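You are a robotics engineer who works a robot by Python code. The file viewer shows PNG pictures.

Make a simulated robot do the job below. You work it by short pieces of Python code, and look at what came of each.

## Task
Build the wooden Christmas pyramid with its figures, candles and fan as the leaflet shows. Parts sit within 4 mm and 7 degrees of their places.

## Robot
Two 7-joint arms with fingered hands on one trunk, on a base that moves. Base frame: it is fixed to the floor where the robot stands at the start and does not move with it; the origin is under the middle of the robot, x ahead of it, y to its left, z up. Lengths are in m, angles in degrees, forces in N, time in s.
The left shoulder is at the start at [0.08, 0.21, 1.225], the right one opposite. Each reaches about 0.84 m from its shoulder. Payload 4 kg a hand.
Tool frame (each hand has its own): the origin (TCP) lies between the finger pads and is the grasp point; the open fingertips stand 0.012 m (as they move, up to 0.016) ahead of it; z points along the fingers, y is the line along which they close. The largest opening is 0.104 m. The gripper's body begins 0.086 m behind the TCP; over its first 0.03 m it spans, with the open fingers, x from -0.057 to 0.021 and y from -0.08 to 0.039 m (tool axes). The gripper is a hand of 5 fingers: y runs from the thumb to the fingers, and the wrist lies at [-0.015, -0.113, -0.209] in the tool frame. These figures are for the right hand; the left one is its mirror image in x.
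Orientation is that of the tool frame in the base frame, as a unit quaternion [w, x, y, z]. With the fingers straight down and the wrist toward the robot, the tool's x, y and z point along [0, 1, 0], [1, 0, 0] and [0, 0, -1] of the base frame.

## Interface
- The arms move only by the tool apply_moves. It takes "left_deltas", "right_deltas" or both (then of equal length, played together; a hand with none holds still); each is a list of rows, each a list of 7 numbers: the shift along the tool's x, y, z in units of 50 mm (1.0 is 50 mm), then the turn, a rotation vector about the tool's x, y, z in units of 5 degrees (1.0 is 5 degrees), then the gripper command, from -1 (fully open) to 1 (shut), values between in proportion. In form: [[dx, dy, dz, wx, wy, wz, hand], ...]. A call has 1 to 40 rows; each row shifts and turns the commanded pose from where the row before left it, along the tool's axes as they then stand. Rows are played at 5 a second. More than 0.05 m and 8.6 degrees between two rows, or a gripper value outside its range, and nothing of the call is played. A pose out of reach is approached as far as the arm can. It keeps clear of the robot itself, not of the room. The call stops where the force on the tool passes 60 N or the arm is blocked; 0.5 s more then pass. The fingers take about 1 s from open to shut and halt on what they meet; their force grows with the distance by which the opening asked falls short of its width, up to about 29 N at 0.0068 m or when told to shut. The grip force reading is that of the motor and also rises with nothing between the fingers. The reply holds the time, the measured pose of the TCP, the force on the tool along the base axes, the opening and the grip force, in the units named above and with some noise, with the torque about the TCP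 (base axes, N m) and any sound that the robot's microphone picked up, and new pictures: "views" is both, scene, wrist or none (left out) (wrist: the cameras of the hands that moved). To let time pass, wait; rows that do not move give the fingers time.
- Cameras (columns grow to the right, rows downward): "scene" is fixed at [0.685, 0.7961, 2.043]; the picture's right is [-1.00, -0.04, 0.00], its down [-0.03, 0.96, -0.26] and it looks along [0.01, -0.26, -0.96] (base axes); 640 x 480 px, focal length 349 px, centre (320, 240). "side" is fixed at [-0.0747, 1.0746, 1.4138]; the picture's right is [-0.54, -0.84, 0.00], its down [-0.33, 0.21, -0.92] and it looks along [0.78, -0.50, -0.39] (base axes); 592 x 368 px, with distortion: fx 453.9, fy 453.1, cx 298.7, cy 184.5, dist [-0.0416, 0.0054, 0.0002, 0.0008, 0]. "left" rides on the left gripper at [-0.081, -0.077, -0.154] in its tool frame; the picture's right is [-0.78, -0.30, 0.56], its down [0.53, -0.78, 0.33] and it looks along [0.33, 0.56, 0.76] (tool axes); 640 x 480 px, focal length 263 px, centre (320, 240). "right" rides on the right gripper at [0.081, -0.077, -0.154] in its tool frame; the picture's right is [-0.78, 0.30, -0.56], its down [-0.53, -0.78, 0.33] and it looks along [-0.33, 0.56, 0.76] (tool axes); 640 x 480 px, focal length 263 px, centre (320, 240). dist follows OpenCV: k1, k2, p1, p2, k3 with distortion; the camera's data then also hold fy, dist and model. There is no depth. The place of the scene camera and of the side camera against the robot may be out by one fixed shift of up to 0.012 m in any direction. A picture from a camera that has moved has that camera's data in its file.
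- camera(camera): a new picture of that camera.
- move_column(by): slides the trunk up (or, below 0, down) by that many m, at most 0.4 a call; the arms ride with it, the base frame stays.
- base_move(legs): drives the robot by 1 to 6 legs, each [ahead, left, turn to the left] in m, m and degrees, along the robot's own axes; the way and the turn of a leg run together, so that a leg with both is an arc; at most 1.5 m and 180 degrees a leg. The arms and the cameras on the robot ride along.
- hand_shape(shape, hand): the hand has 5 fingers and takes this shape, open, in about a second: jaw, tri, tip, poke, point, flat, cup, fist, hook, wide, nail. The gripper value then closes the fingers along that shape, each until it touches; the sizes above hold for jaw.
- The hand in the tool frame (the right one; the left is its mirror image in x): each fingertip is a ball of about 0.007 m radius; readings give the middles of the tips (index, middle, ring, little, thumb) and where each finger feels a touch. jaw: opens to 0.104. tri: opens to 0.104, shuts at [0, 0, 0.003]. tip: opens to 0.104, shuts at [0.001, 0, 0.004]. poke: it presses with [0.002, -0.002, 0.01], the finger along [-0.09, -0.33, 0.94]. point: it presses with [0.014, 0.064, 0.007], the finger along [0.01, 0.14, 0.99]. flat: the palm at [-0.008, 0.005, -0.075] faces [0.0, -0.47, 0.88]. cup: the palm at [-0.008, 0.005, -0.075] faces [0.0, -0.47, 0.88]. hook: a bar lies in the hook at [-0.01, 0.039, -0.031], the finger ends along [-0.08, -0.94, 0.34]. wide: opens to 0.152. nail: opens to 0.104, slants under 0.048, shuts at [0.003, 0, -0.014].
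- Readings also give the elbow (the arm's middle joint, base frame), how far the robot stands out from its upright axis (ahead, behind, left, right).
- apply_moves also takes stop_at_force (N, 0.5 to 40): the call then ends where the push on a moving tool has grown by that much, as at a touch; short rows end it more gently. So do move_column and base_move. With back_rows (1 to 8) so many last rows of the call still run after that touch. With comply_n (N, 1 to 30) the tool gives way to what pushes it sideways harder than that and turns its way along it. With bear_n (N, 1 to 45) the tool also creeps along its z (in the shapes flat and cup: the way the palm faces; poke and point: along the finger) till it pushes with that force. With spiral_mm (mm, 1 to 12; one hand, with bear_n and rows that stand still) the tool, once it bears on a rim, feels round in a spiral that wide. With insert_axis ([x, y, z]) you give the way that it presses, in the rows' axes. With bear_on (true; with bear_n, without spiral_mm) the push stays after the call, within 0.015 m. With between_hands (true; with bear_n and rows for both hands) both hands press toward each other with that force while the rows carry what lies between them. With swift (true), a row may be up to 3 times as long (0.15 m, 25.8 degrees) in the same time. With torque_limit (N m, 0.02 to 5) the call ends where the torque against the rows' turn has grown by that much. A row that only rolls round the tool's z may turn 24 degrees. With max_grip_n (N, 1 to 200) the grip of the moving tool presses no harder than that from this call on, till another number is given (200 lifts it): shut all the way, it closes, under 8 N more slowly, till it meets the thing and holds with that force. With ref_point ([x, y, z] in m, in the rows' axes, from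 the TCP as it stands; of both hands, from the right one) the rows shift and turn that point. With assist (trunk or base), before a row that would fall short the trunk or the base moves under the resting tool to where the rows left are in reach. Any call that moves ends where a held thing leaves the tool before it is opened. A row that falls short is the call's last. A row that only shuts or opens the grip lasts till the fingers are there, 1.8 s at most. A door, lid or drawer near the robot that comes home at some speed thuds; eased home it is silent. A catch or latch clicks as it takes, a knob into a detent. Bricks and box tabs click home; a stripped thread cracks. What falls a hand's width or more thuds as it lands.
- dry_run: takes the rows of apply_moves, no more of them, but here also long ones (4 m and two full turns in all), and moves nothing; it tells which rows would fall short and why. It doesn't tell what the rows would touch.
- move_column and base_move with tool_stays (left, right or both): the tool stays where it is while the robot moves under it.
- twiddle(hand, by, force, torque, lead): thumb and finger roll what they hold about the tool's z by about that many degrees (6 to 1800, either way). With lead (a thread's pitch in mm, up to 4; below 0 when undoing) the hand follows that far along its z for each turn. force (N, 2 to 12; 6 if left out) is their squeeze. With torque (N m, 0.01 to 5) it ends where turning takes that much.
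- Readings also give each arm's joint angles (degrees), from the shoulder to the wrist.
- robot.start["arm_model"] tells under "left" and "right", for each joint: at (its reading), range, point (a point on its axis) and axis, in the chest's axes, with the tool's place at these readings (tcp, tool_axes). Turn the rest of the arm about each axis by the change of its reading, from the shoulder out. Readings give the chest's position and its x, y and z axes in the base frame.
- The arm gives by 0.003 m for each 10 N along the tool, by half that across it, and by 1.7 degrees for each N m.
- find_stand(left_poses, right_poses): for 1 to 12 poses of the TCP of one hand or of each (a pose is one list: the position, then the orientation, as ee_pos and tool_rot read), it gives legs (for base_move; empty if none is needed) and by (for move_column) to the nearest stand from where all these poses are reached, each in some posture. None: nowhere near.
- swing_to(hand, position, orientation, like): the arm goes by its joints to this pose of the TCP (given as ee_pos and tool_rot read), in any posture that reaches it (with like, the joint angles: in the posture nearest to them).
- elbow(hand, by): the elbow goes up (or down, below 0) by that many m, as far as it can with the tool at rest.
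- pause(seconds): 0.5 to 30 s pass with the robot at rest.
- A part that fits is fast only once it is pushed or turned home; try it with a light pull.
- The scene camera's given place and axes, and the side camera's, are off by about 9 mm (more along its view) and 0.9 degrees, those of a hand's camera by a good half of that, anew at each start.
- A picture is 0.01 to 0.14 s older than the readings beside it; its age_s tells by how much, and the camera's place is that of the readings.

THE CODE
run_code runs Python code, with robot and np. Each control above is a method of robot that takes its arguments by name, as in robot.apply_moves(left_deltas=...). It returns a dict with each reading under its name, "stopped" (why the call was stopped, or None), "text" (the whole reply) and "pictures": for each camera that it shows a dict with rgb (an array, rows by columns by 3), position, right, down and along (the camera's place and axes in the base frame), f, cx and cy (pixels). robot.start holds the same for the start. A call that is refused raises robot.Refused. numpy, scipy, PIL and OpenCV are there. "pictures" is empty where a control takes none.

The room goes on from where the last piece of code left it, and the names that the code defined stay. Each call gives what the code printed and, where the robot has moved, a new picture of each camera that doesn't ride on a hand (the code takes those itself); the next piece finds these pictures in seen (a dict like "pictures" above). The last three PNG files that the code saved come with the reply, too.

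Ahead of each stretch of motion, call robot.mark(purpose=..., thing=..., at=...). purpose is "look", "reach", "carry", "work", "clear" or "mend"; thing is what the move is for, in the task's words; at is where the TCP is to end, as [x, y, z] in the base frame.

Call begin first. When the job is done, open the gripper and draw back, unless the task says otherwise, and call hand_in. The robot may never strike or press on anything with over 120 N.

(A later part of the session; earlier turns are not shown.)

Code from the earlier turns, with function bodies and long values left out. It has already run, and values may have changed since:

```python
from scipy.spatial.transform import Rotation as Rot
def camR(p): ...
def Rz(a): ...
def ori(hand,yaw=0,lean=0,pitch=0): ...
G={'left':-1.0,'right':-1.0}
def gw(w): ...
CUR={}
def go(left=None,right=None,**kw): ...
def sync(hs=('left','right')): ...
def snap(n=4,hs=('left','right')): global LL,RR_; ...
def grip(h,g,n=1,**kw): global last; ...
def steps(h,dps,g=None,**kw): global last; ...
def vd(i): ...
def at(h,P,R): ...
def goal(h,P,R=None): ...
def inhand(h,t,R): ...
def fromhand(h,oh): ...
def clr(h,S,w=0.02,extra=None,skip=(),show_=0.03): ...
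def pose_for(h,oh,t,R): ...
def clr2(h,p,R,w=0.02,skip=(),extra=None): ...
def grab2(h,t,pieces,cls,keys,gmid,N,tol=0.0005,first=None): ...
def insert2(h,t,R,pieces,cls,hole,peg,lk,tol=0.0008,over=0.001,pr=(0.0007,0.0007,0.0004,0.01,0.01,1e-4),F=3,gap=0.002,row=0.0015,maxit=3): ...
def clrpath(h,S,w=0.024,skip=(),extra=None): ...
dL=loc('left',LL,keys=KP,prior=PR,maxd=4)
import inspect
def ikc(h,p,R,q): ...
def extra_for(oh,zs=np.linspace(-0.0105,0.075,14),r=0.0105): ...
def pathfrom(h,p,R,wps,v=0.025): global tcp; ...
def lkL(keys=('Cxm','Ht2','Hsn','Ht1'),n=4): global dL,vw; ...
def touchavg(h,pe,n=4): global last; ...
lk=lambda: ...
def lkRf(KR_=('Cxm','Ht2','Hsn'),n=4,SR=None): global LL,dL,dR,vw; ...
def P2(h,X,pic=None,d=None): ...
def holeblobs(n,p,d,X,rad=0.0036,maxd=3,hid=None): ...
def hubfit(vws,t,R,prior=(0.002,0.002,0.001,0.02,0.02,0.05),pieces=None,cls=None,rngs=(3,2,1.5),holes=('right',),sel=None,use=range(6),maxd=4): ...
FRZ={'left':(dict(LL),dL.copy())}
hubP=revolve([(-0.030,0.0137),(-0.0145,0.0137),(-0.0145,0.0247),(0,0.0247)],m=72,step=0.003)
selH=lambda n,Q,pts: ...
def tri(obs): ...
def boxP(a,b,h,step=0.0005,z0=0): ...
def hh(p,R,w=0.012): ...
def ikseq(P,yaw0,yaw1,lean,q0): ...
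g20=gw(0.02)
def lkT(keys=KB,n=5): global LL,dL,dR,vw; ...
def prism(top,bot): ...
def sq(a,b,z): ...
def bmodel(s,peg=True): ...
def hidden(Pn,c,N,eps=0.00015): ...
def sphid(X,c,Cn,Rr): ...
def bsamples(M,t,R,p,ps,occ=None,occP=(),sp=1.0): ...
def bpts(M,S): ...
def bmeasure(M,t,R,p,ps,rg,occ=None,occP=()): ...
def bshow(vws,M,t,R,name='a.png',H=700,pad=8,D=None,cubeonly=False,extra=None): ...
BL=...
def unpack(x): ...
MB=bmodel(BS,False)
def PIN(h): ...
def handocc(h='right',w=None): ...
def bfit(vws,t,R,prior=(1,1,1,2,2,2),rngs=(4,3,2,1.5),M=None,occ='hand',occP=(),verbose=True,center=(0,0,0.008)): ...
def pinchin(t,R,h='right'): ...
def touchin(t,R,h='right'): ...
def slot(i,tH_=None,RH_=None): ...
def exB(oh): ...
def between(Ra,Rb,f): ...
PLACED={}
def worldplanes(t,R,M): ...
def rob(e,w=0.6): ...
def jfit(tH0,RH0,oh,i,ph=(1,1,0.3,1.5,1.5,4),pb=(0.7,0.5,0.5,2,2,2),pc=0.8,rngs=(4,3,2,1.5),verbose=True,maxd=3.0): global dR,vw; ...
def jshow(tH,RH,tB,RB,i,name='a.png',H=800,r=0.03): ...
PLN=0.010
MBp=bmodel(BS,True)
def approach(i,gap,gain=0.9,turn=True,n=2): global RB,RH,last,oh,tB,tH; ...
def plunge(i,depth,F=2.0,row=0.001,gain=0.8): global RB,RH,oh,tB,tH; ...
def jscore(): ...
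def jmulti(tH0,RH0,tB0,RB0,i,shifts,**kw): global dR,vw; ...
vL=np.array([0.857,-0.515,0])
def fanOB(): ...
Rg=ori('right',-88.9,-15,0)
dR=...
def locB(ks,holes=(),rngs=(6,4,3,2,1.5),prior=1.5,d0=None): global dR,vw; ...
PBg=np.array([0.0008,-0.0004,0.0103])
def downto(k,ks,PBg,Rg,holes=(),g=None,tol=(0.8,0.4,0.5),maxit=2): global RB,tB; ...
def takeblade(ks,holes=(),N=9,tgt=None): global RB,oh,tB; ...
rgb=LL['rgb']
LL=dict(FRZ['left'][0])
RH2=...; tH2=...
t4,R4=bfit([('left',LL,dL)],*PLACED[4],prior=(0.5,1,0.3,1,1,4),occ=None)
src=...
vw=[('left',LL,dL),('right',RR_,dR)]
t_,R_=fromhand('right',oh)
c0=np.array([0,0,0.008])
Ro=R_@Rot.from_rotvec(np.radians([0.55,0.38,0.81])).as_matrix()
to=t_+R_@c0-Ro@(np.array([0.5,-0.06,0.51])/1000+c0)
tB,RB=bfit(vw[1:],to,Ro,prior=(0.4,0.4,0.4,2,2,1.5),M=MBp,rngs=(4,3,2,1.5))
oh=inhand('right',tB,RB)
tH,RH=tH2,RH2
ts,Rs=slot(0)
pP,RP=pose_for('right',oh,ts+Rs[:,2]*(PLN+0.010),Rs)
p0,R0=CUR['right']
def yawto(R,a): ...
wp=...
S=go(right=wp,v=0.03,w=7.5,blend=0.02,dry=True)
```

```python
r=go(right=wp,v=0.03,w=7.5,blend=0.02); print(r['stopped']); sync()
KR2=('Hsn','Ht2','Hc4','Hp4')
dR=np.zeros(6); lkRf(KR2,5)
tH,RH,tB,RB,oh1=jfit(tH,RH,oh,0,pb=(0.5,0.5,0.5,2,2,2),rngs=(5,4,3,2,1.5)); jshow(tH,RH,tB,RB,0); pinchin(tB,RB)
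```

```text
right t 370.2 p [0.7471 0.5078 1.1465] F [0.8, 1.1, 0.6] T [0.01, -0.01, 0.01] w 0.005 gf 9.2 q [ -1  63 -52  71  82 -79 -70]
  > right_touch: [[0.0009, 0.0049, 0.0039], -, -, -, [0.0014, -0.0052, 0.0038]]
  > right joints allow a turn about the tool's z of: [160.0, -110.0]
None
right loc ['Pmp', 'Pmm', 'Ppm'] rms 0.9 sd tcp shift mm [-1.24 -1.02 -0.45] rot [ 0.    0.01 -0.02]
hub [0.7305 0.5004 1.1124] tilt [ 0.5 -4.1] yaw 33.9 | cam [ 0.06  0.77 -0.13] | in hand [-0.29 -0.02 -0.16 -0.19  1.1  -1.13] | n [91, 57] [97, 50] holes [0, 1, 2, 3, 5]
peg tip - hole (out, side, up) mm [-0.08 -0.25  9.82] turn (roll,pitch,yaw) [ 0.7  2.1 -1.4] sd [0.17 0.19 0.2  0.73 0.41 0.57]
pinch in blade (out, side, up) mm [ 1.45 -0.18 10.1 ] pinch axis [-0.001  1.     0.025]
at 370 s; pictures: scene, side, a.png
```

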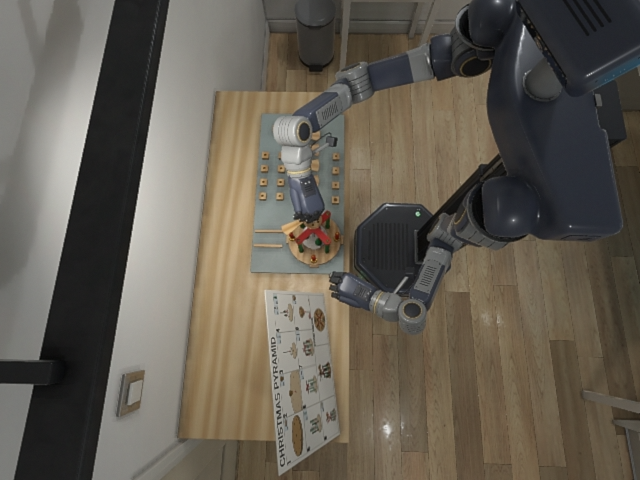

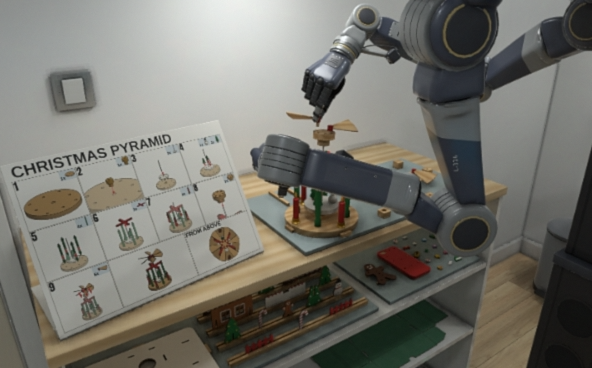

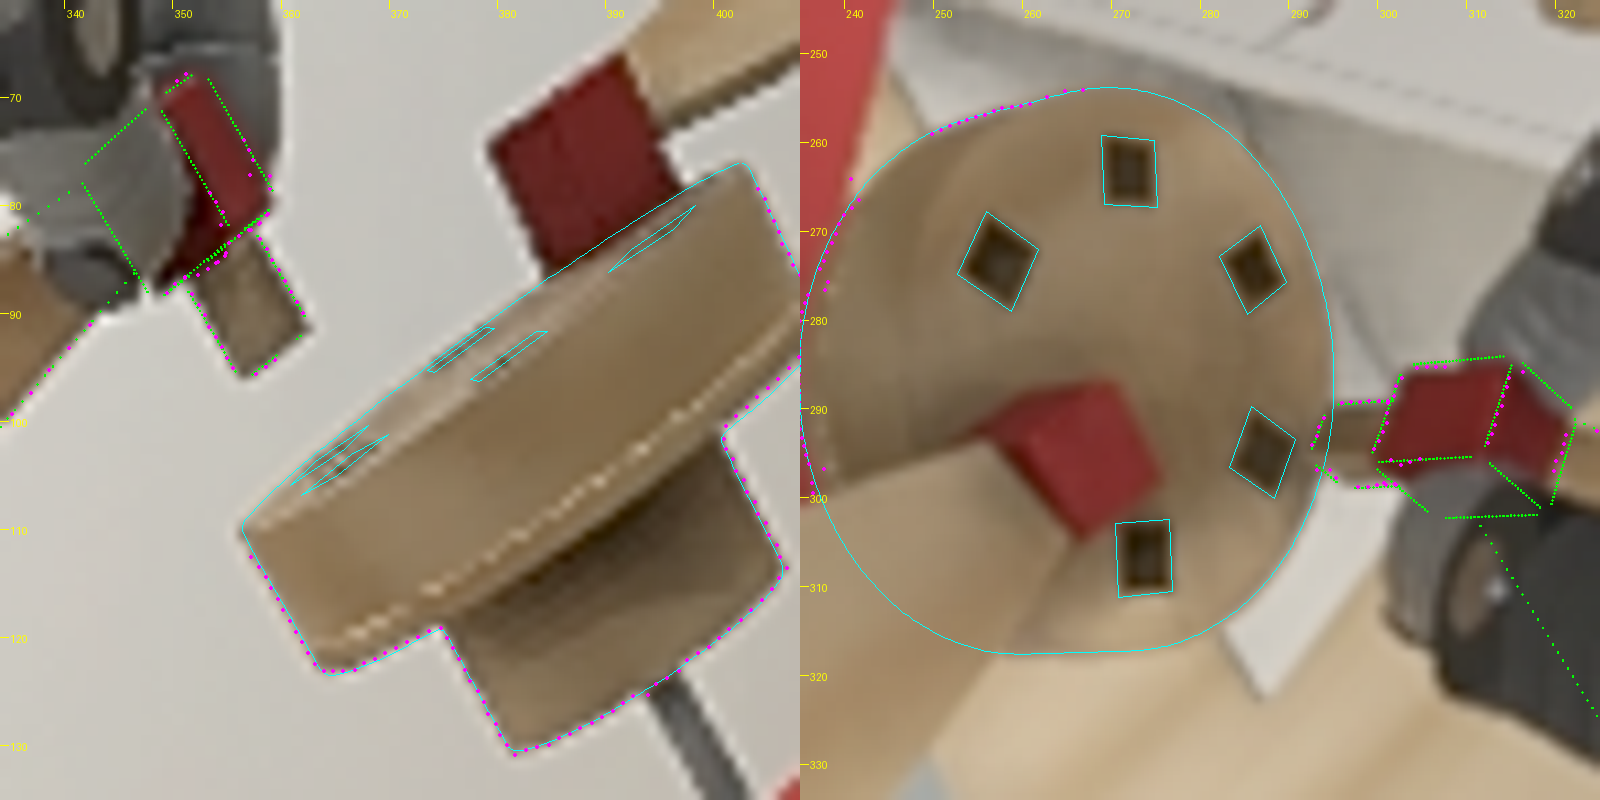

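```python
oh=oh1; approach(0,0.0022); jshow(tH,RH,tB,RB,0,r=0.022)
```

```text
right t 371.0 p [0.7463 0.5085 1.1386] F [-0.3, -0.6, 0.8] T [0.0, 0.0, -0.02] w 0.005 gf 9.3 q [ -1  62 -52  72  81 -78 -73]
  > right_touch: [[0.0017, 0.0053, 0.0041], -, -, -, [0.0014, -0.0054, 0.0027]]
  > right joints allow a turn about the tool's z of: [270.0, -120.0]
right loc ['Pmm', 'Ppm'] rms 0.5 sd tcp shift mm [-0.99 -0.55 -0.87] rot [-0.    0.01 -0.01]
hub [0.7304 0.5002 1.1124] tilt [ 1.1 -4.1] yaw 33.6 | cam [-0.21  0.2   0.53] | in hand [-0.06 -0.05  0.09  0.07  0.04  0.22] | n [79, 58] [98, 52] holes [1, 2, 3]
peg tip - hole (out, side, up) mm [ 0.09 -0.05  2.34] turn (roll,pitch,yaw) [-0.5 -0.2  0.7] sd [0.15 0.19 0.22 0.65 0.38 0.51]
at 371 s; pictures: scene, side, a.png
```

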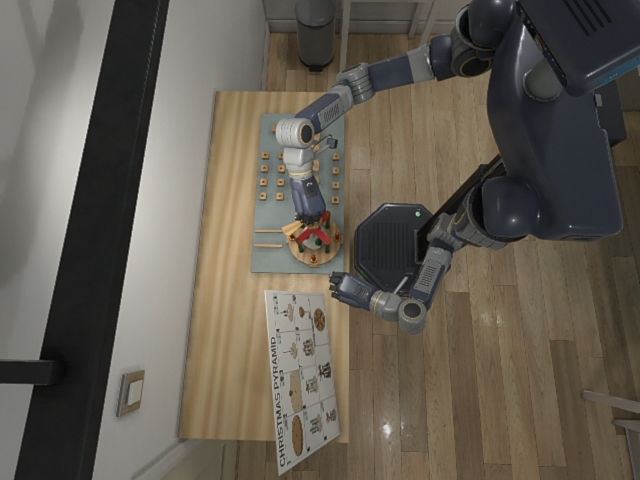

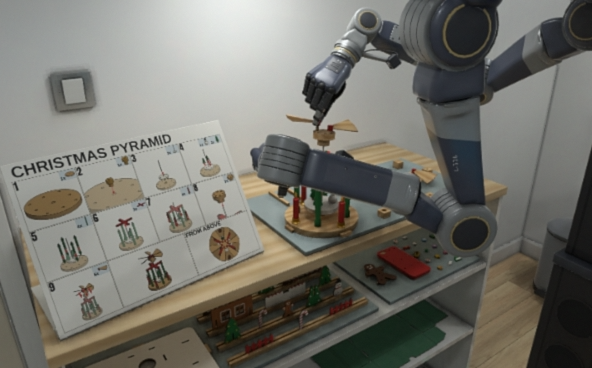

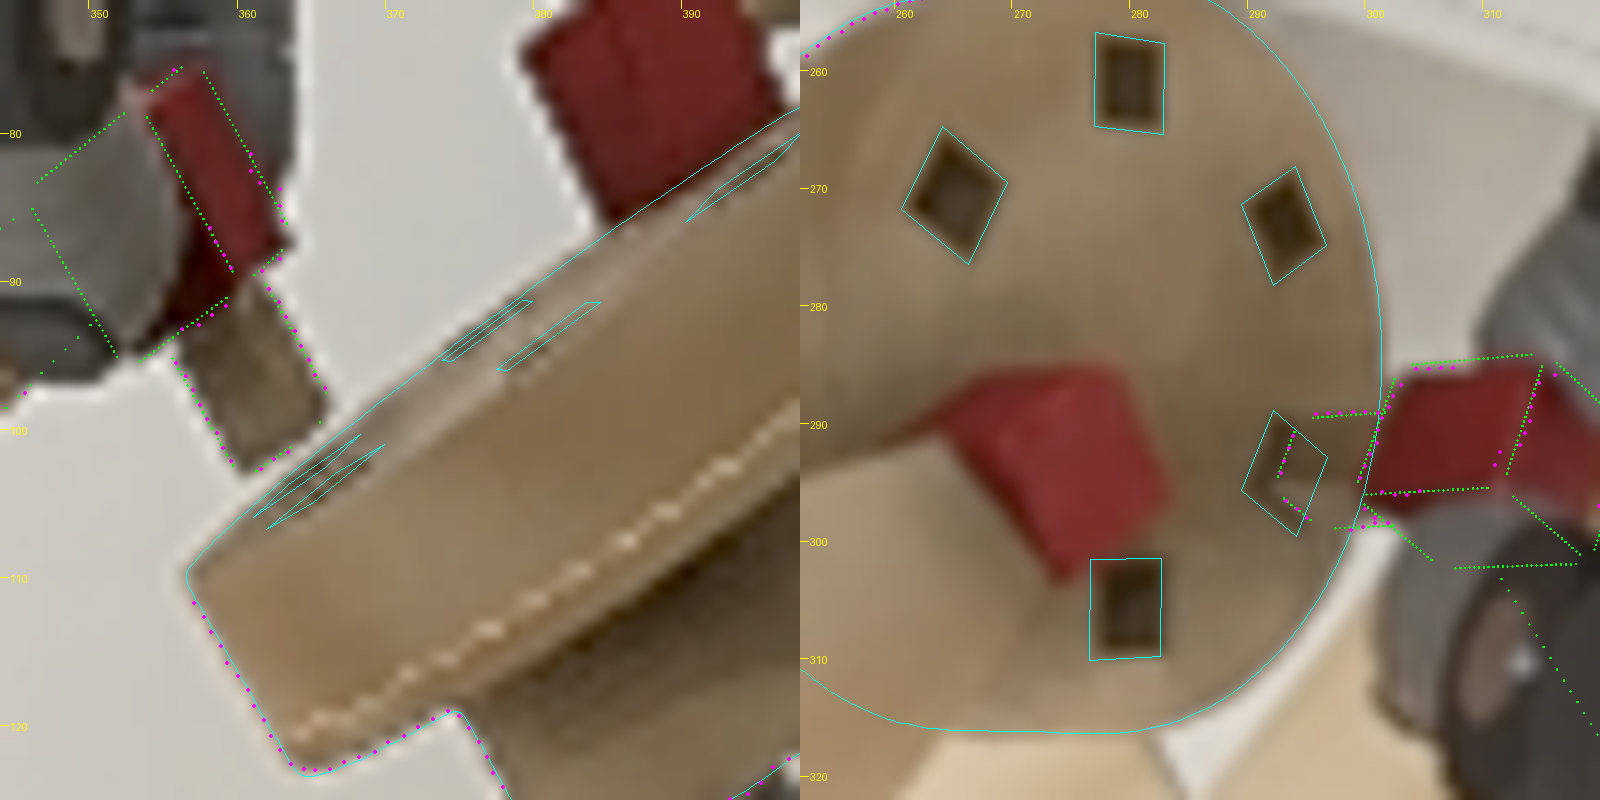

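```python
plunge(0,0.005,F=2.0)
```

```text
right t 372.8 p [0.7464 0.5095 1.1307] F [0.3, -0.3, 0.3] T [-0.02, -0.01, -0.01] w 0.005 gf 9.1 q [ -1  61 -53  72  81 -77 -73]
  > right_touch: [[0.001, 0.0052, 0.0043], -, -, -, [0.0017, -0.005, 0.0031]]
  > right joints allow a turn about the tool's z of: [270.0, -120.0]
stopped: None
right loc ['Pmm', 'Ppm'] rms 0.3 sd tcp shift mm [-1.63 -0.53 -0.41] rot [-0.    0.01 -0.01]
hub [0.7301 0.5004 1.1125] tilt [ 1.1 -4.1] yaw 33.9 | cam [-0.08  0.29  0.5 ] | in hand [-0.09 -0.09 -0.05 -2.05  0.47 -0.28] | n [68, 46] [98, 44] holes [1, 2, 3]
peg tip - hole (out, side, up) mm [ 0.04 -0.56 -5.26] turn (roll,pitch,yaw) [-2.4  0.3  0.1] sd [0.18 0.24 0.27 0.77 0.41 0.64]
at 373 s; pictures: scene, side, a.png
```

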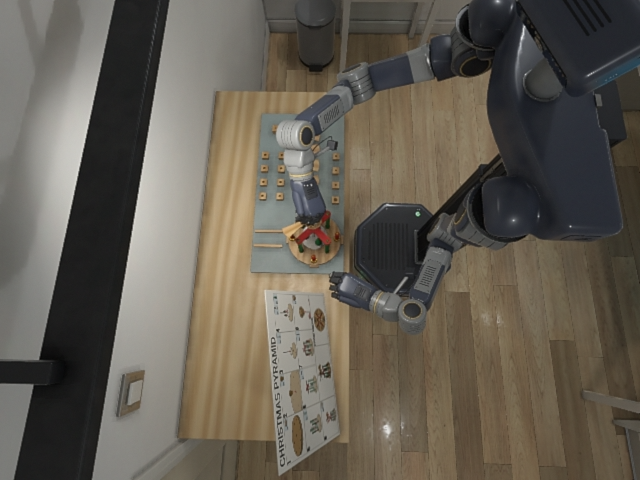

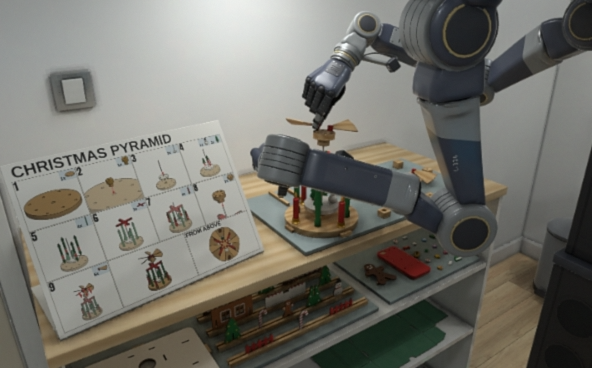

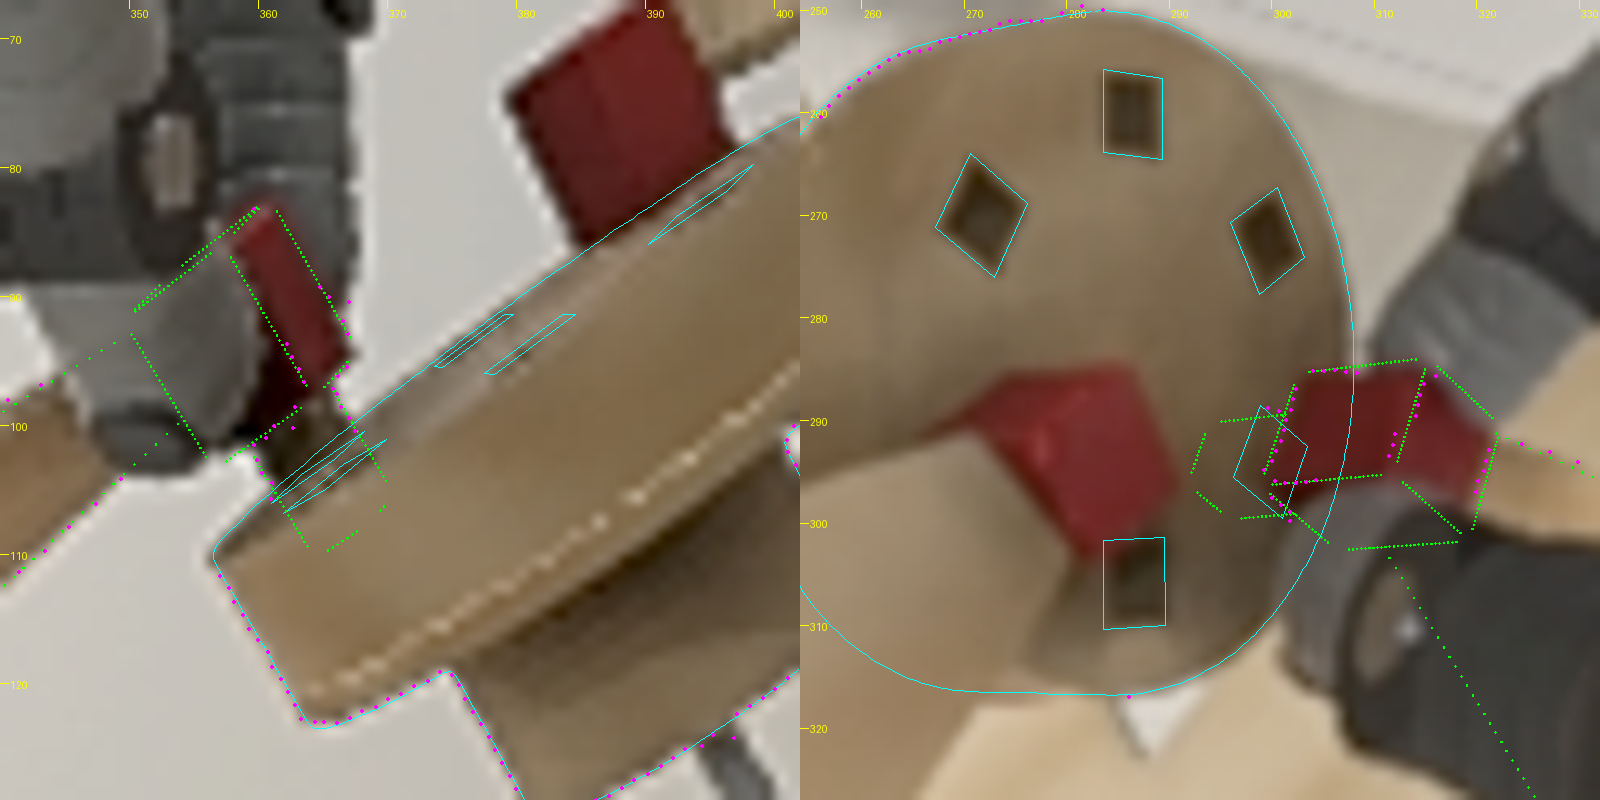

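```python
jfit.e[:2]=0
plunge(0,0.012,F=2.0)
```

```text
right t 374.9 p [0.7469 0.5092 1.1252] F [0.5, 0.2, 0.6] T [0.01, 0.03, -0.07] w 0.005 gf 9.0 q [ -1  61 -53  72  81 -77 -74]
STOPPED: stopped in row 7 (right hand): the force on the tool changed by as much as was asked; the commanded pose now lies on the row's line, as far along as the tool got
  > right_touch: [[0.0002, 0.0051, 0.0036], -, -, -, [0.0009, -0.005, 0.0034]]
  > right joints allow a turn about the tool's z of: [270.0, -120.0]
  > stopped in row 7 (right hand): the force on the tool changed by as much as was asked; the commanded pose now lies on the row's line, as far along as the tool got
stopped: stopped in row 7 (right hand): the force on the tool changed by as much as was asked; the commanded pose now lies on the row's line, as far along as the tool got
right loc ['Pmm', 'Ppm'] rms 0.6 sd tcp shift mm [-1.14 -0.1  -0.14] rot [-0.    0.01 -0.01]
hub [0.7309 0.4998 1.1126] tilt [ 3.1 -3.1] yaw 35.5 | cam [-0.73  0.8   0.38] | in hand [-0.23  0.03 -0.13 -1.18 -0.32  0.64] | n [52, 36] [96, 45] holes [1, 2, 3]
peg tip - hole (out, side, up) mm [  0.5   -0.55 -10.22] turn (roll,pitch,yaw) [-4.  -2.1 -0.8] sd [0.26 0.28 0.32 0.76 0.45 0.7 ]
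at 375 s; pictures: scene, side, a.png
```

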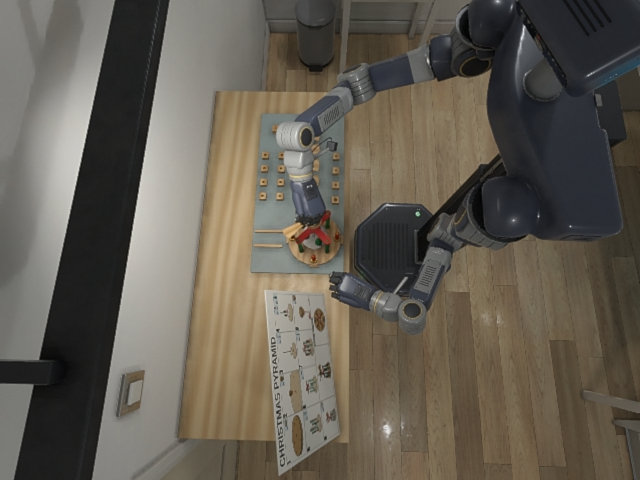

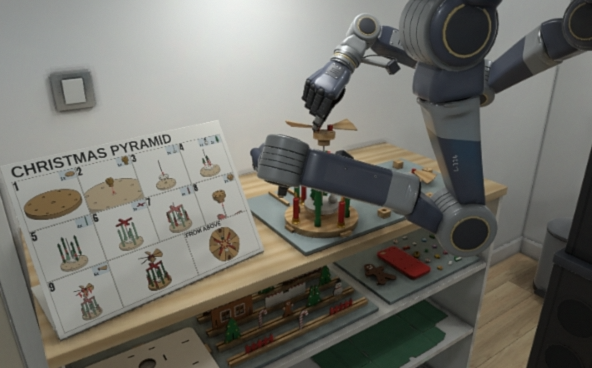

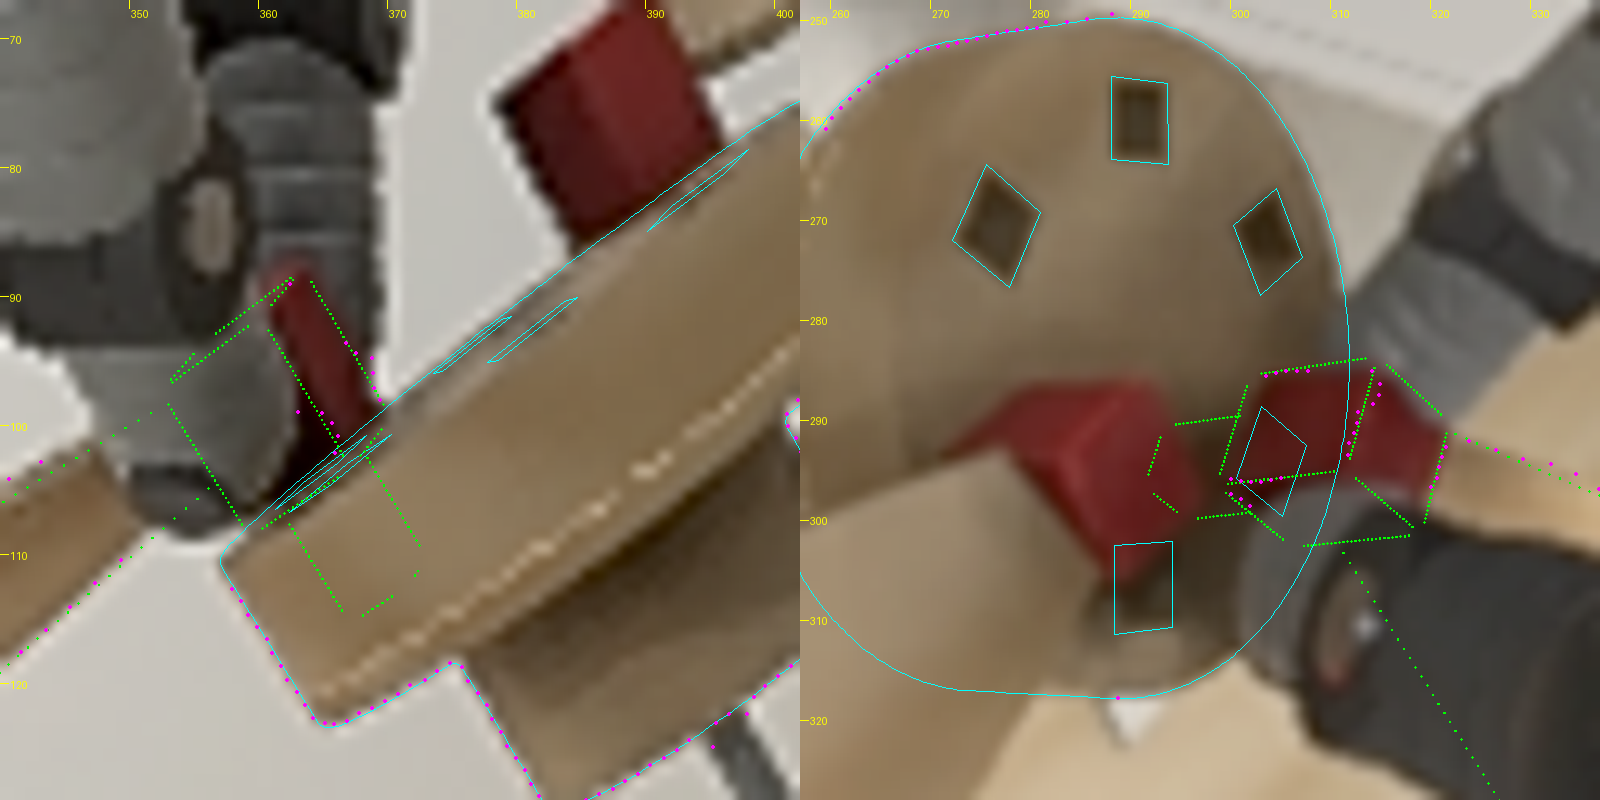

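```python
def letgo(i,w=0.019,two=False):
    global tH,RH,tB,RB
    out=RB[:,0].copy(); out[2]=0; sync()
    robot.mark(purpose='clear',thing='blade',at=(CUR['right'][0]+out*0.006+[0,0,0.035]).round(4).tolist())
    if two:
        steps('right',[out*0.0012+[0,0,0.0004]]*2,g=gw(0.0115))
        steps('right',[out*0.0015+[0,0,0.0008]]*2,g=gw(w))
    else: steps('right',[out*0.0005+[0,0,0.0004]]*2,g=gw(w))
    lkRf(KR2,4); ts,Rs=slot(i); vP=np.array([0.515,0.857,0])
    tH,RH,tB,RB,_=jmulti(tH,RH,ts,Rs,i,[(s,s) for s in (vL*0,vL*0.002,-vL*0.002,vP*0.002,-vP*0.002)],ph=(2,2,0.3,3,3,4),pb=(2,2,1,3,3,4),rngs=(5,4,3,2,1.5)); jshow(tH,RH,tB,RB,i,r=0.028); pinchin(tB,RB)
    PLACED[i]=(tB,RB); refresh()
def refresh(skip=None):
    for j in PLACED:
        ts,Rs=slot(j); PLACED[j]=(ts+Rs[:,2]*0.0003,Rs@Rot.from_rotvec([0,0.035,0]).as_matrix())
    fanOB()
letgo(0)
sync(); p0,R0=CUR['right']
Rg=ori('right',-88.9,6,0.5); kB='k2'; PBg=np.array([0.0042,-0.0003,0.0103]); ph=at('right',BL[kB][0]+BL[kB][1]@PBg+[0,0,0.028],Rg)
wr=[(p0+[0,0,0.045],R0,gw(0.019)),(np.array([0.765,0.38,1.185]),ori('right',80,-5),g20),(np.array([0.77,0.24,1.13]),ori('right',15,0),g20),(np.array([0.785,0.14,1.04]),ori('right',-50,5),g20),(ph+[0,0,0.02],Rg,g20),(ph,Rg,g20)]
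S=go(right=wr,v=0.04,w=8,blend=0.02,dry=True); clrpath('right',S['right'],0.02); print(clr2('right',ph-[0,0,0.028],Rg))
```

```text
right t 376.6 p [0.747  0.5095 1.1269] F [0.4, 0.0, 0.0] T [-0.02, 0.01, -0.04] w 0.0176 gf 0.1 q [ -1  61 -53  72  81 -77 -74]
  > right joints allow a turn about the tool's z of: [270.0, -110.0]
right loc ['Pmm', 'Ppm'] rms 0.4 sd tcp shift mm [-1.39 -0.13 -0.99] rot [ 0.    0.01 -0.01]
  start [ 0. -0.  0.] score 247 [0.7325 0.5025 1.1125] [-0.1  0.  -9.6 -0.9  2.2  0.1]
  start [ 1.7 -1.   0. ] score 246 [0.7327 0.5024 1.1125] [-0.1  0.  -9.6 -0.9  2.2  0.1]
  start [-1.7  1.  -0. ] score 245 [0.7324 0.5026 1.1125] [-0.1 -0.  -9.6 -1.1  2.2  0.1]
  start [1.  1.7 0. ] score 246 [0.7325 0.5025 1.1125] [-0.1  0.  -9.6 -1.   2.2  0.1]
  start [-1.  -1.7 -0. ] score 230 [0.7326 0.5025 1.1125] [-0.4 -0.8 -9.5 -3.8  2.9 -0. ]
hub [0.7325 0.5025 1.1125] tilt [ 3.6 -2.7] yaw 35.9 | cam [-0.42  0.85  0.36] | in hand [ 3.35  0.68 -0.33 -0.99  2.84  0.46] | n [65, 76] [95, 43] holes [1, 2, 3]
peg tip - hole (out, side, up) mm [-0.13  0.03 -9.61] turn (roll,pitch,yaw) [-0.9  2.2  0.1] sd [0.2  0.26 0.27 0.77 0.41 0.53]
pinch in blade (out, side, up) mm [-1.71 -0.76 10.59] pinch axis [0.028 0.999 0.032]
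30 rows; every row is in reach
right fingertips at the last pose, as now bent (base frame): [[0.799, 0.103, 0.942], [0.785, 0.123, 0.993], [0.767, 0.126, 0.999], [0.755, 0.126, 1.004], [0.798, 0.138, 0.943]]
right [(12, 'bl0+1'), (36, 'bl0+1'), (38, 'bl4+1'), (38, 'bl4+1'), (39, 'bl4+1'), (42, 'bl4+1'), (44, 'bl4+1'), (49, 'bl4+1'), (54, 'bl4+1'), (64, 'bl4+1'), (76, 'bl4+1'), (90, 'bl4+1'), (106, 'bl4+1'), (123, 'bl4+1'), (141, 'bl4+1'), (160, 'bl4+1'), (171, 'bl4+0'), (162, 'bl4+0'), (155, 'bl4+0'), (149, 'bl4+1'), (147, 'bl4+1'), (147, 'bl4+1'), (150, 'bl4+1'), (155, 'bl4+1'), (158, 'bl4+1'), (164, 'bl4+1'), (157, 'bl4+0'), (147, 'bl4+0'), (140, 'bl4+0'), (136, 'bl4+0')]
(np.float64(0.13259283472019362), 'bl4+0')
at 377 s; pictures: scene, side, a.png
```

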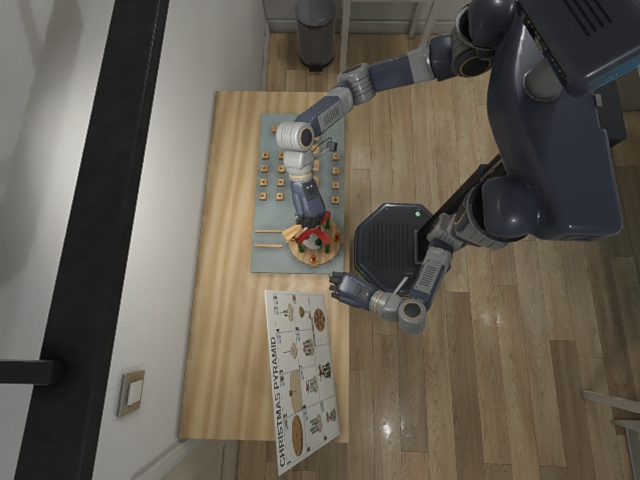

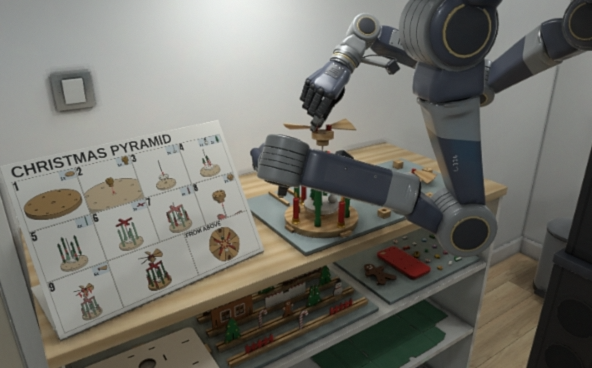

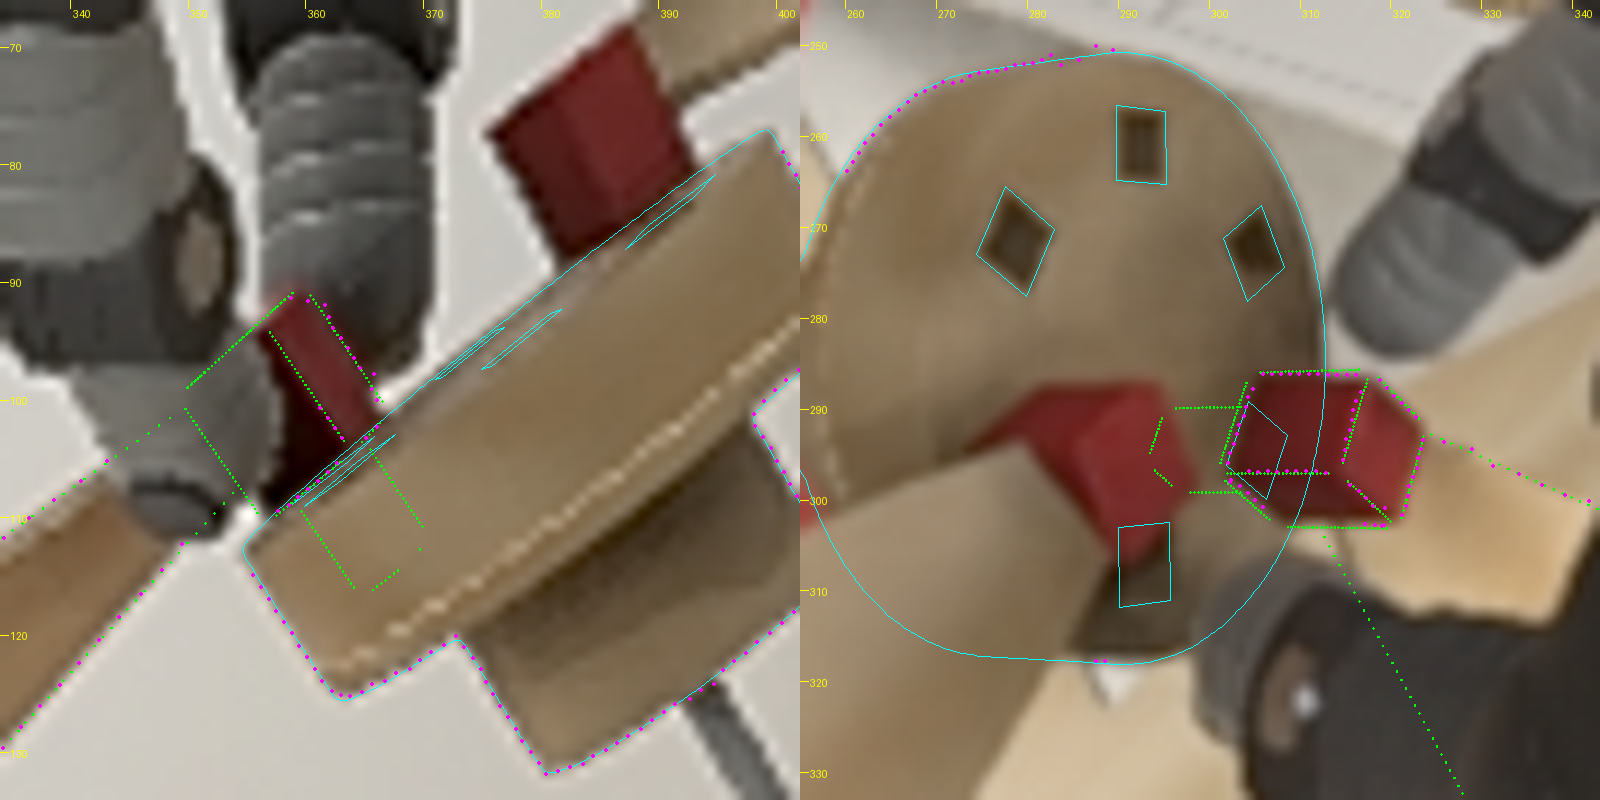

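```python
robot.mark(purpose='reach',thing='blade',at=(ph-[0,0,0.028]).round(4).tolist())
r=go(right=wr,v=0.04,w=8,blend=0.02); print(r['stopped']); sync()
snap(5,('right',)); tB,RB=locB(['k2','k3','k4'],('Hsp','Hc1')); pinchin(tB,RB); bshow(vw[1:],MB,tB,RB,pad=60,name='b.png')
```

```text
right t 383.1 p [0.7977 0.1203 0.9463] F [1.0, 0.2, 0.0] T [0.01, 0.03, 0.03] w 0.0176 gf 0.0 q [  19   32  -48   75  -13 -107  111]
  > right joints allow a turn about the tool's z of: [30.0, -280.0]
None
locB shift [ 0.62 -1.51  0.32] sd [0.1  0.09 0.34] n [62, 136, 83] ['Hsp', 'Hc1'] turns [-0.1 -0.1  0.2  0.3 -0.3  0.   0.1 -0.1  0.2]
pinch in blade (out, side, up) mm [ 2.3  -0.26 35.45] pinch axis [ 0.005  1.    -0.007]
at 383 s; pictures: scene, side, b.png
```

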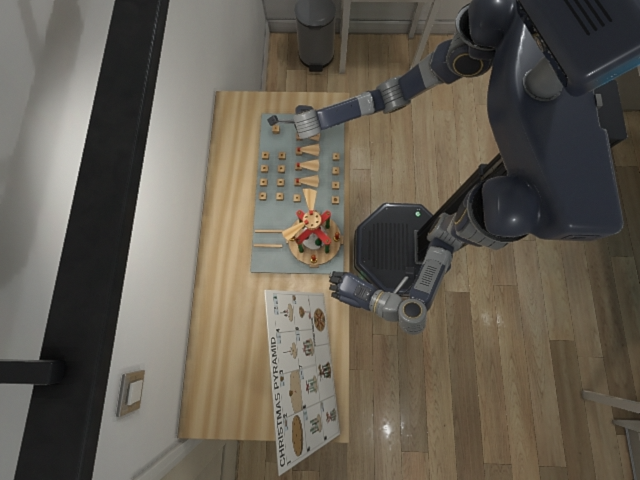

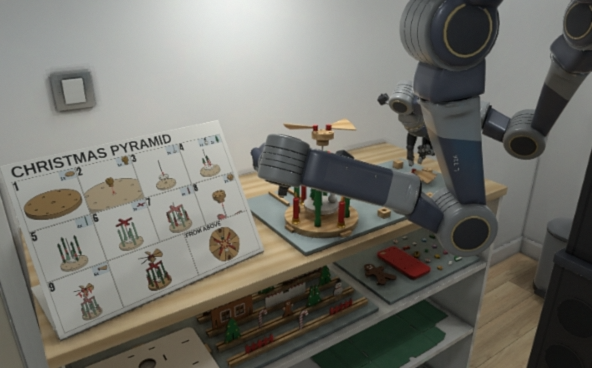

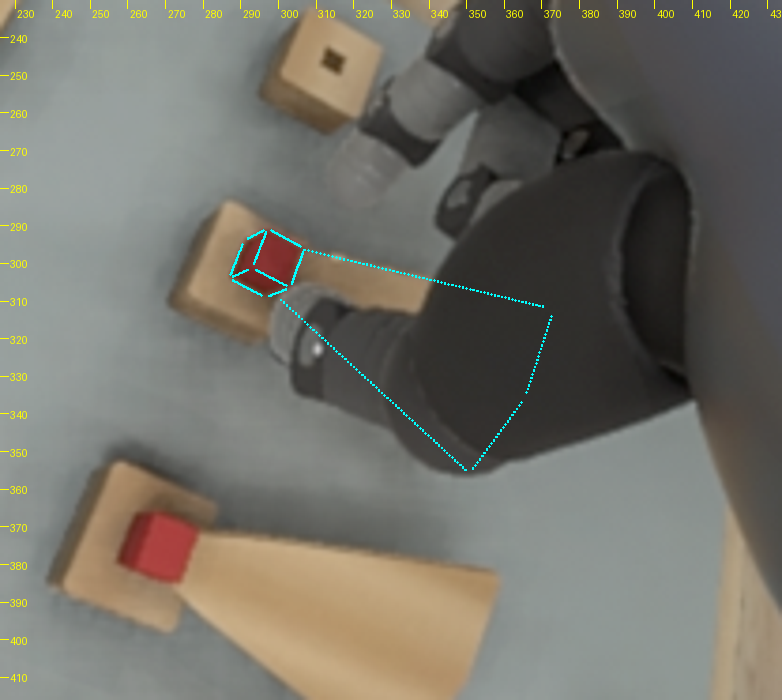

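```python
downto('k2',['k2','k3','k4'],PBg,Rg,('Hsp','Hc1'),tol=(0.6,0.45,0.5))
takeblade(['k2','k3','k4'],('Hsp','Hc1'),tgt=slot(5)[0]+[0,0,0.013])
```

```text
right t 384.1 p [0.7966 0.1201 0.9219] F [0.7, 0.9, -0.3] T [0.01, 0.06, -0.02] w 0.0176 gf 0.1 q [  18   31  -48   72  -13 -103  112]
  > right joints allow a turn about the tool's z of: [80.0, -280.0]
locB shift [-0.34 -1.9  -1.54] sd [0.16 0.12 0.45] n [77, 143, 0] ['Hsp'] turns [ 0.1  0.   0.   0.1  0.  -0.1  0.   0.   0. ]
pinch in blade (out, side, up) mm [5.5  0.39 9.33] pinch axis [ 0.003  1.    -0.014]
right t 384.5 p [0.7963 0.1207 0.9216] F [0.1, -0.7, 0.2] T [0.03, -0.01, -0.03] w 0.0145 gf 0.1 q [  18   31  -48   72  -13 -103  113]
  > right joints allow a turn about the tool's z of: [80.0, -280.0]
locB shift [ 1.41 -0.98  0.  ] sd [0.09 0.07 0.32] n [67, 143, 0] ['Hsp', 'Hc1'] turns [-0.2  0.  -0.1  0.  -0.2 -0.2  0.   0.   0. ]
pinch in blade (out, side, up) mm [ 3.98 -1.15 10.49] pinch axis [ 0.001  1.    -0.008]
right t 384.9 p [0.7966 0.1203 0.9223] F [-1.3, -0.1, 0.0] T [-0.01, -0.01, -0.03] w 0.0146 gf 0.1 q [  18   31  -48   72  -13 -103  113]
  > right joints allow a turn about the tool's z of: [80.0, -280.0]
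locB shift [ 1.2  -1.59 -0.21] sd [0.09 0.07 0.32] n [64, 144, 0] ['Hsp', 'Hc1'] turns [-0.1 -0.  -0.1  0.  -0.2 -0.1  0.   0.   0. ]
pinch in blade (out, side, up) mm [ 3.89 -0.12 10.98] pinch axis [ 0.001  1.    -0.009]
right t 386.4 p [0.7967 0.12   0.9221] F [0.6, -0.2, -0.8] T [-0.03, -0.01, -0.04] w 0.0049 gf 8.8 q [  18   31  -48   72  -13 -103  113]
  > left_mean force: [-0.05, -0.18, 0.05]
  > right_mean force: [-0.19, -0.6, 0.35]
  > right_touch: [[0.0006, 0.0047, 0.0039], -, -, -, [-0.0005, -0.005, 0.0024]]
  > right joints allow a turn about the tool's z of: [80.0, -280.0]
  tips [[0.0007, 0.0088, 0.0041], [0.0, -0.0113, 0.0032]]
locB shift [ 0.52 -1.7  -1.58] sd [0.2  0.12 0.61] n [145, 0] ['Hsp'] turns [ 0.2 -0.1 -0.1  0.   0.   0. ]
blade t [0.8019 0.1196 0.9079] yaw/pitch/roll [-179.44    1.94    0.53] dx [ 0.33 -0.67  0.    0.65 -0.64 -0.39] sd [0.18 0.21 0.29 1.63 1.09 0.7 ] n [(35, 8, 0)]
pinch in blade (out, side, up) mm [4.22 0.99 9.38] pinch axis [-0.006  1.    -0.021]
touch in blade [[3.4, 6.0, 8.8], [4.6, -3.7, 10.5]]
right t 387.7 p [0.7975 0.1203 0.9502] F [-0.7, 0.3, 1.1] T [-0.01, -0.03, -0.04] w 0.0049 gf 9.4 q [  19   33  -49   76  -12 -108  111]
  > right_touch: [[0.0002, 0.0059, 0.0043], -, -, -, [0.0, -0.0052, 0.0027]]
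  > right joints allow a turn about the tool's z of: [20.0, -280.0]
blade t [0.8025 0.1201 0.936 ] yaw/pitch/roll [-177.08    2.28   -0.07] dx [ 0.27 -0.14  0.   -0.68  0.34  2.35] sd [0.16 0.2  0.35 0.94 0.86 0.64] n [(40, 8, 10)]
pinch in blade (out, side, up) mm [3.98 0.95 9.41] pinch axis [ 0.035  0.999 -0.009]
touch in blade [[3.7, 7.2, 8.5], [3.7, -3.9, 10.2]]
at 388 s; pictures: scene, side, a.png
```

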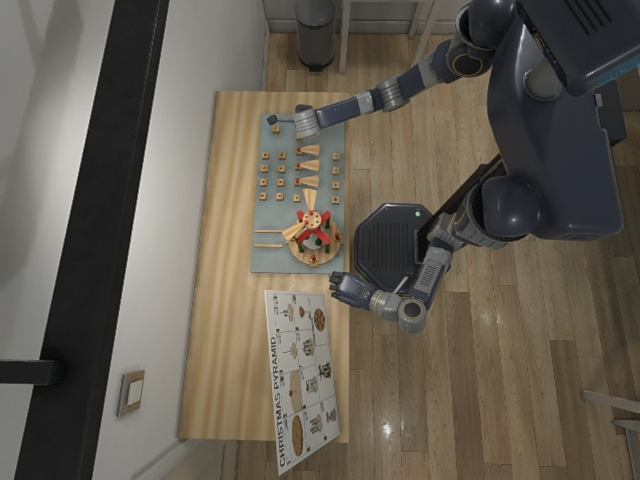

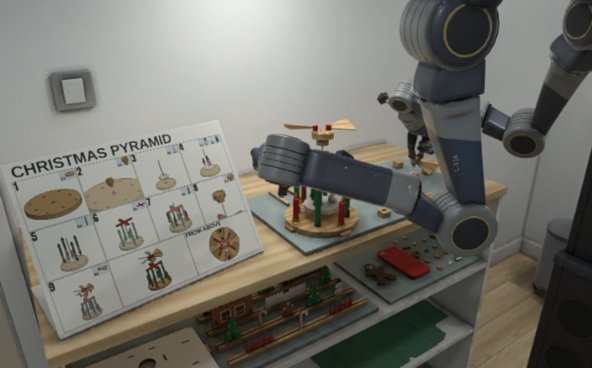

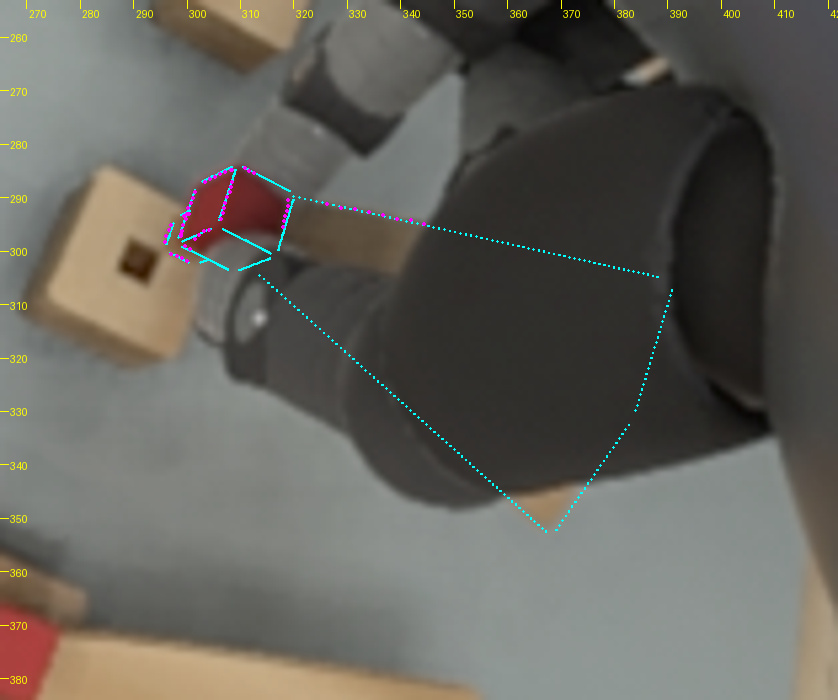

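```python
ts,Rs=slot(5); pP,RP=pose_for('right',oh,ts+Rs[:,2]*(PLN+0.012),Rs); print(pP,ts); sync(); p0,R0=CUR['right']
wp=[(np.array([0.79,0.14,1.04]),yawto(R0,30),1),(np.array([0.78,0.26,1.15]),yawto(R0,95),1),(np.array([0.775,0.42,1.185]),yawto(RP,-10),1),(pP+[0.004,-0.005,0.025],RP,1),(pP,RP,1)]
S=go(right=wp,v=0.03,w=7.5,blend=0.02,dry=True); clrpath('right',S['right'],0.01,extra=exB(oh),skip=('hub',)); print(min(hh(s[0],s[1]) for s in S['right']))
print([int(clr2('right',pP-Rs[:,2]*d,RP,0.006,('hub',))[0]*1000) for d in (0,0.005,0.01,0.015,0.02,0.022)]); clr('right',[(pP-Rs[:,2]*0.022,RP)],0.006,skip=('hub',),show_=0.012)
```

```text
[0.7543 0.4934 1.1457] [0.748  0.4955 1.1112]
24 rows; every row is in reach
right fingertips at the last pose, as now bent (base frame): [[0.756, 0.501, 1.142], [0.767, 0.483, 1.202], [0.782, 0.473, 1.208], [0.793, 0.467, 1.211], [0.749, 0.482, 1.143]]
right [(138, 'bl4+0'), (147, 'bl4+0'), (160, 'bl4+0'), (165, 'bl4+1'), (161, 'bl4+1'), (155, 'bl4+1'), (151, 'bl4+1'), (150, 'bl4+1'), (152, 'bl4+1'), (157, 'bl4+1'), (165, 'bl4+1'), (160, 'bl4+0'), (148, 'bl4+1'), (131, 'bl4+1'), (109, 'bl4+1'), (87, 'bl4+1'), (66, 'bl4+1'), (48, 'bl4+1'), (35, 'bl4+1'), (33, 'bl4+1'), (32, 'bl4+1'), (29, 'bl4+1'), (17, 'bl4+1'), (9, 'bl0-1')]
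0.15414391658167537
[12, 7, 3, 0, -2, -3]
zmin 1.1120; bl0-1 -0.003 (row 0 at [0.001, 0.01, 0.004]); bl4+1 -0.002 (row 0 at [0.0, -0.013, -0.001]); bl0+0 -0.002 (row 0 at [0.001, 0.01, 0.004]); bl0+1 -0.002 (row 0 at [0.001, 0.01, 0.004]); bl4+0 -0.001 (row 0 at [0.0, -0.013, -0.001]); bl4-1 -0.000 (row 0 at [0.0, -0.013, -0.001])
at 388 s; pictures: scene, side
```

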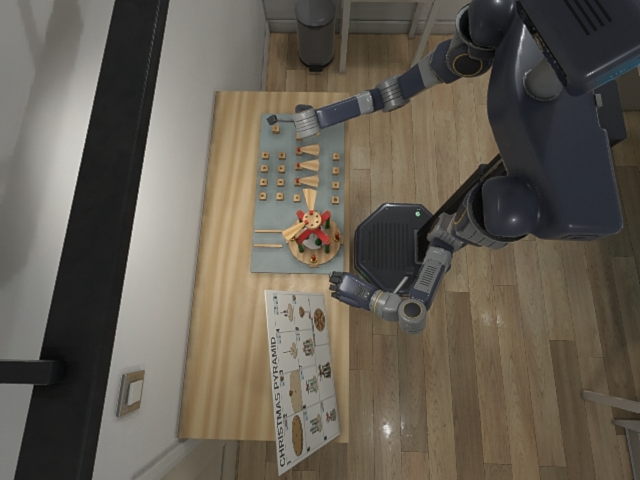

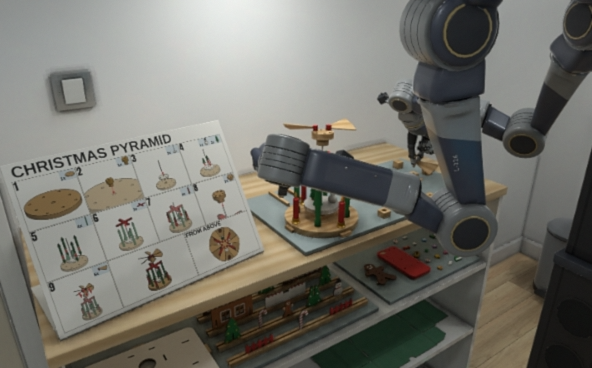

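```python
r=go(right=wp,v=0.03,w=7.5,blend=0.02); print(r['stopped']); sync()
dR=np.zeros(6); lkRf(KR2,5)
if dR is None: dR=np.r_[camR(RR_).T@np.array([-1.2,-0.3,-0.3])/1000,0,0,0]; vw=[('left',LL,dL),('right',RR_,dR)]
tH,RH,tB,RB,oh1=jfit(tH,RH,oh,5,pb=(0.8,1.0,1.0,2,2,2),pc=1.0,rngs=(5,4,3,2,1.5)); jshow(tH,RH,tB,RB,5,r=0.035); pinchin(tB,RB); touchin(tB,RB)
```

```text
right t 393.0 p [0.7542 0.4921 1.1457] F [0.5, 0.6, -0.2] T [-0.01, 0.0, -0.03] w 0.0054 gf 8.9 q [ -2  61 -50  79  59 -80  -1]
  > right_touch: [[0.0017, 0.0051, 0.0044], -, -, -, [0.001, -0.0055, 0.0037]]
  > right joints allow a turn about the tool's z of: [140.0, -80.0]
None
right loc ['Hc4', 'Hp4', 'Pmp', 'Pmm', 'Ppm'] rms 0.8 sd tcp shift mm [-0.15  0.58  1.65] rot [-0. -0.  0.]
hub [0.7325 0.5029 1.1124] tilt [ 4.3 -2.8] yaw 36.2 | cam [-0.9   1.36 -1.28] | in hand [-0.4   0.16 -0.56 -1.59 -0.14 -1.52] | n [72, 55] [95, 72] holes [1, 2, 3]
peg tip - hole (out, side, up) mm [-1.77 -0.69 12.08] turn (roll,pitch,yaw) [-1.3 -0.5 -1.5] sd [0.24 0.24 0.31 0.75 0.77 0.56]
pinch in blade (out, side, up) mm [4.37 0.76 9.99] pinch axis [0.008 1.    0.019]
touch in blade [[2.5, 6.2, 9.2], [3.1, -4.4, 9.7]]
at 393 s; pictures: scene, side, a.png
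```

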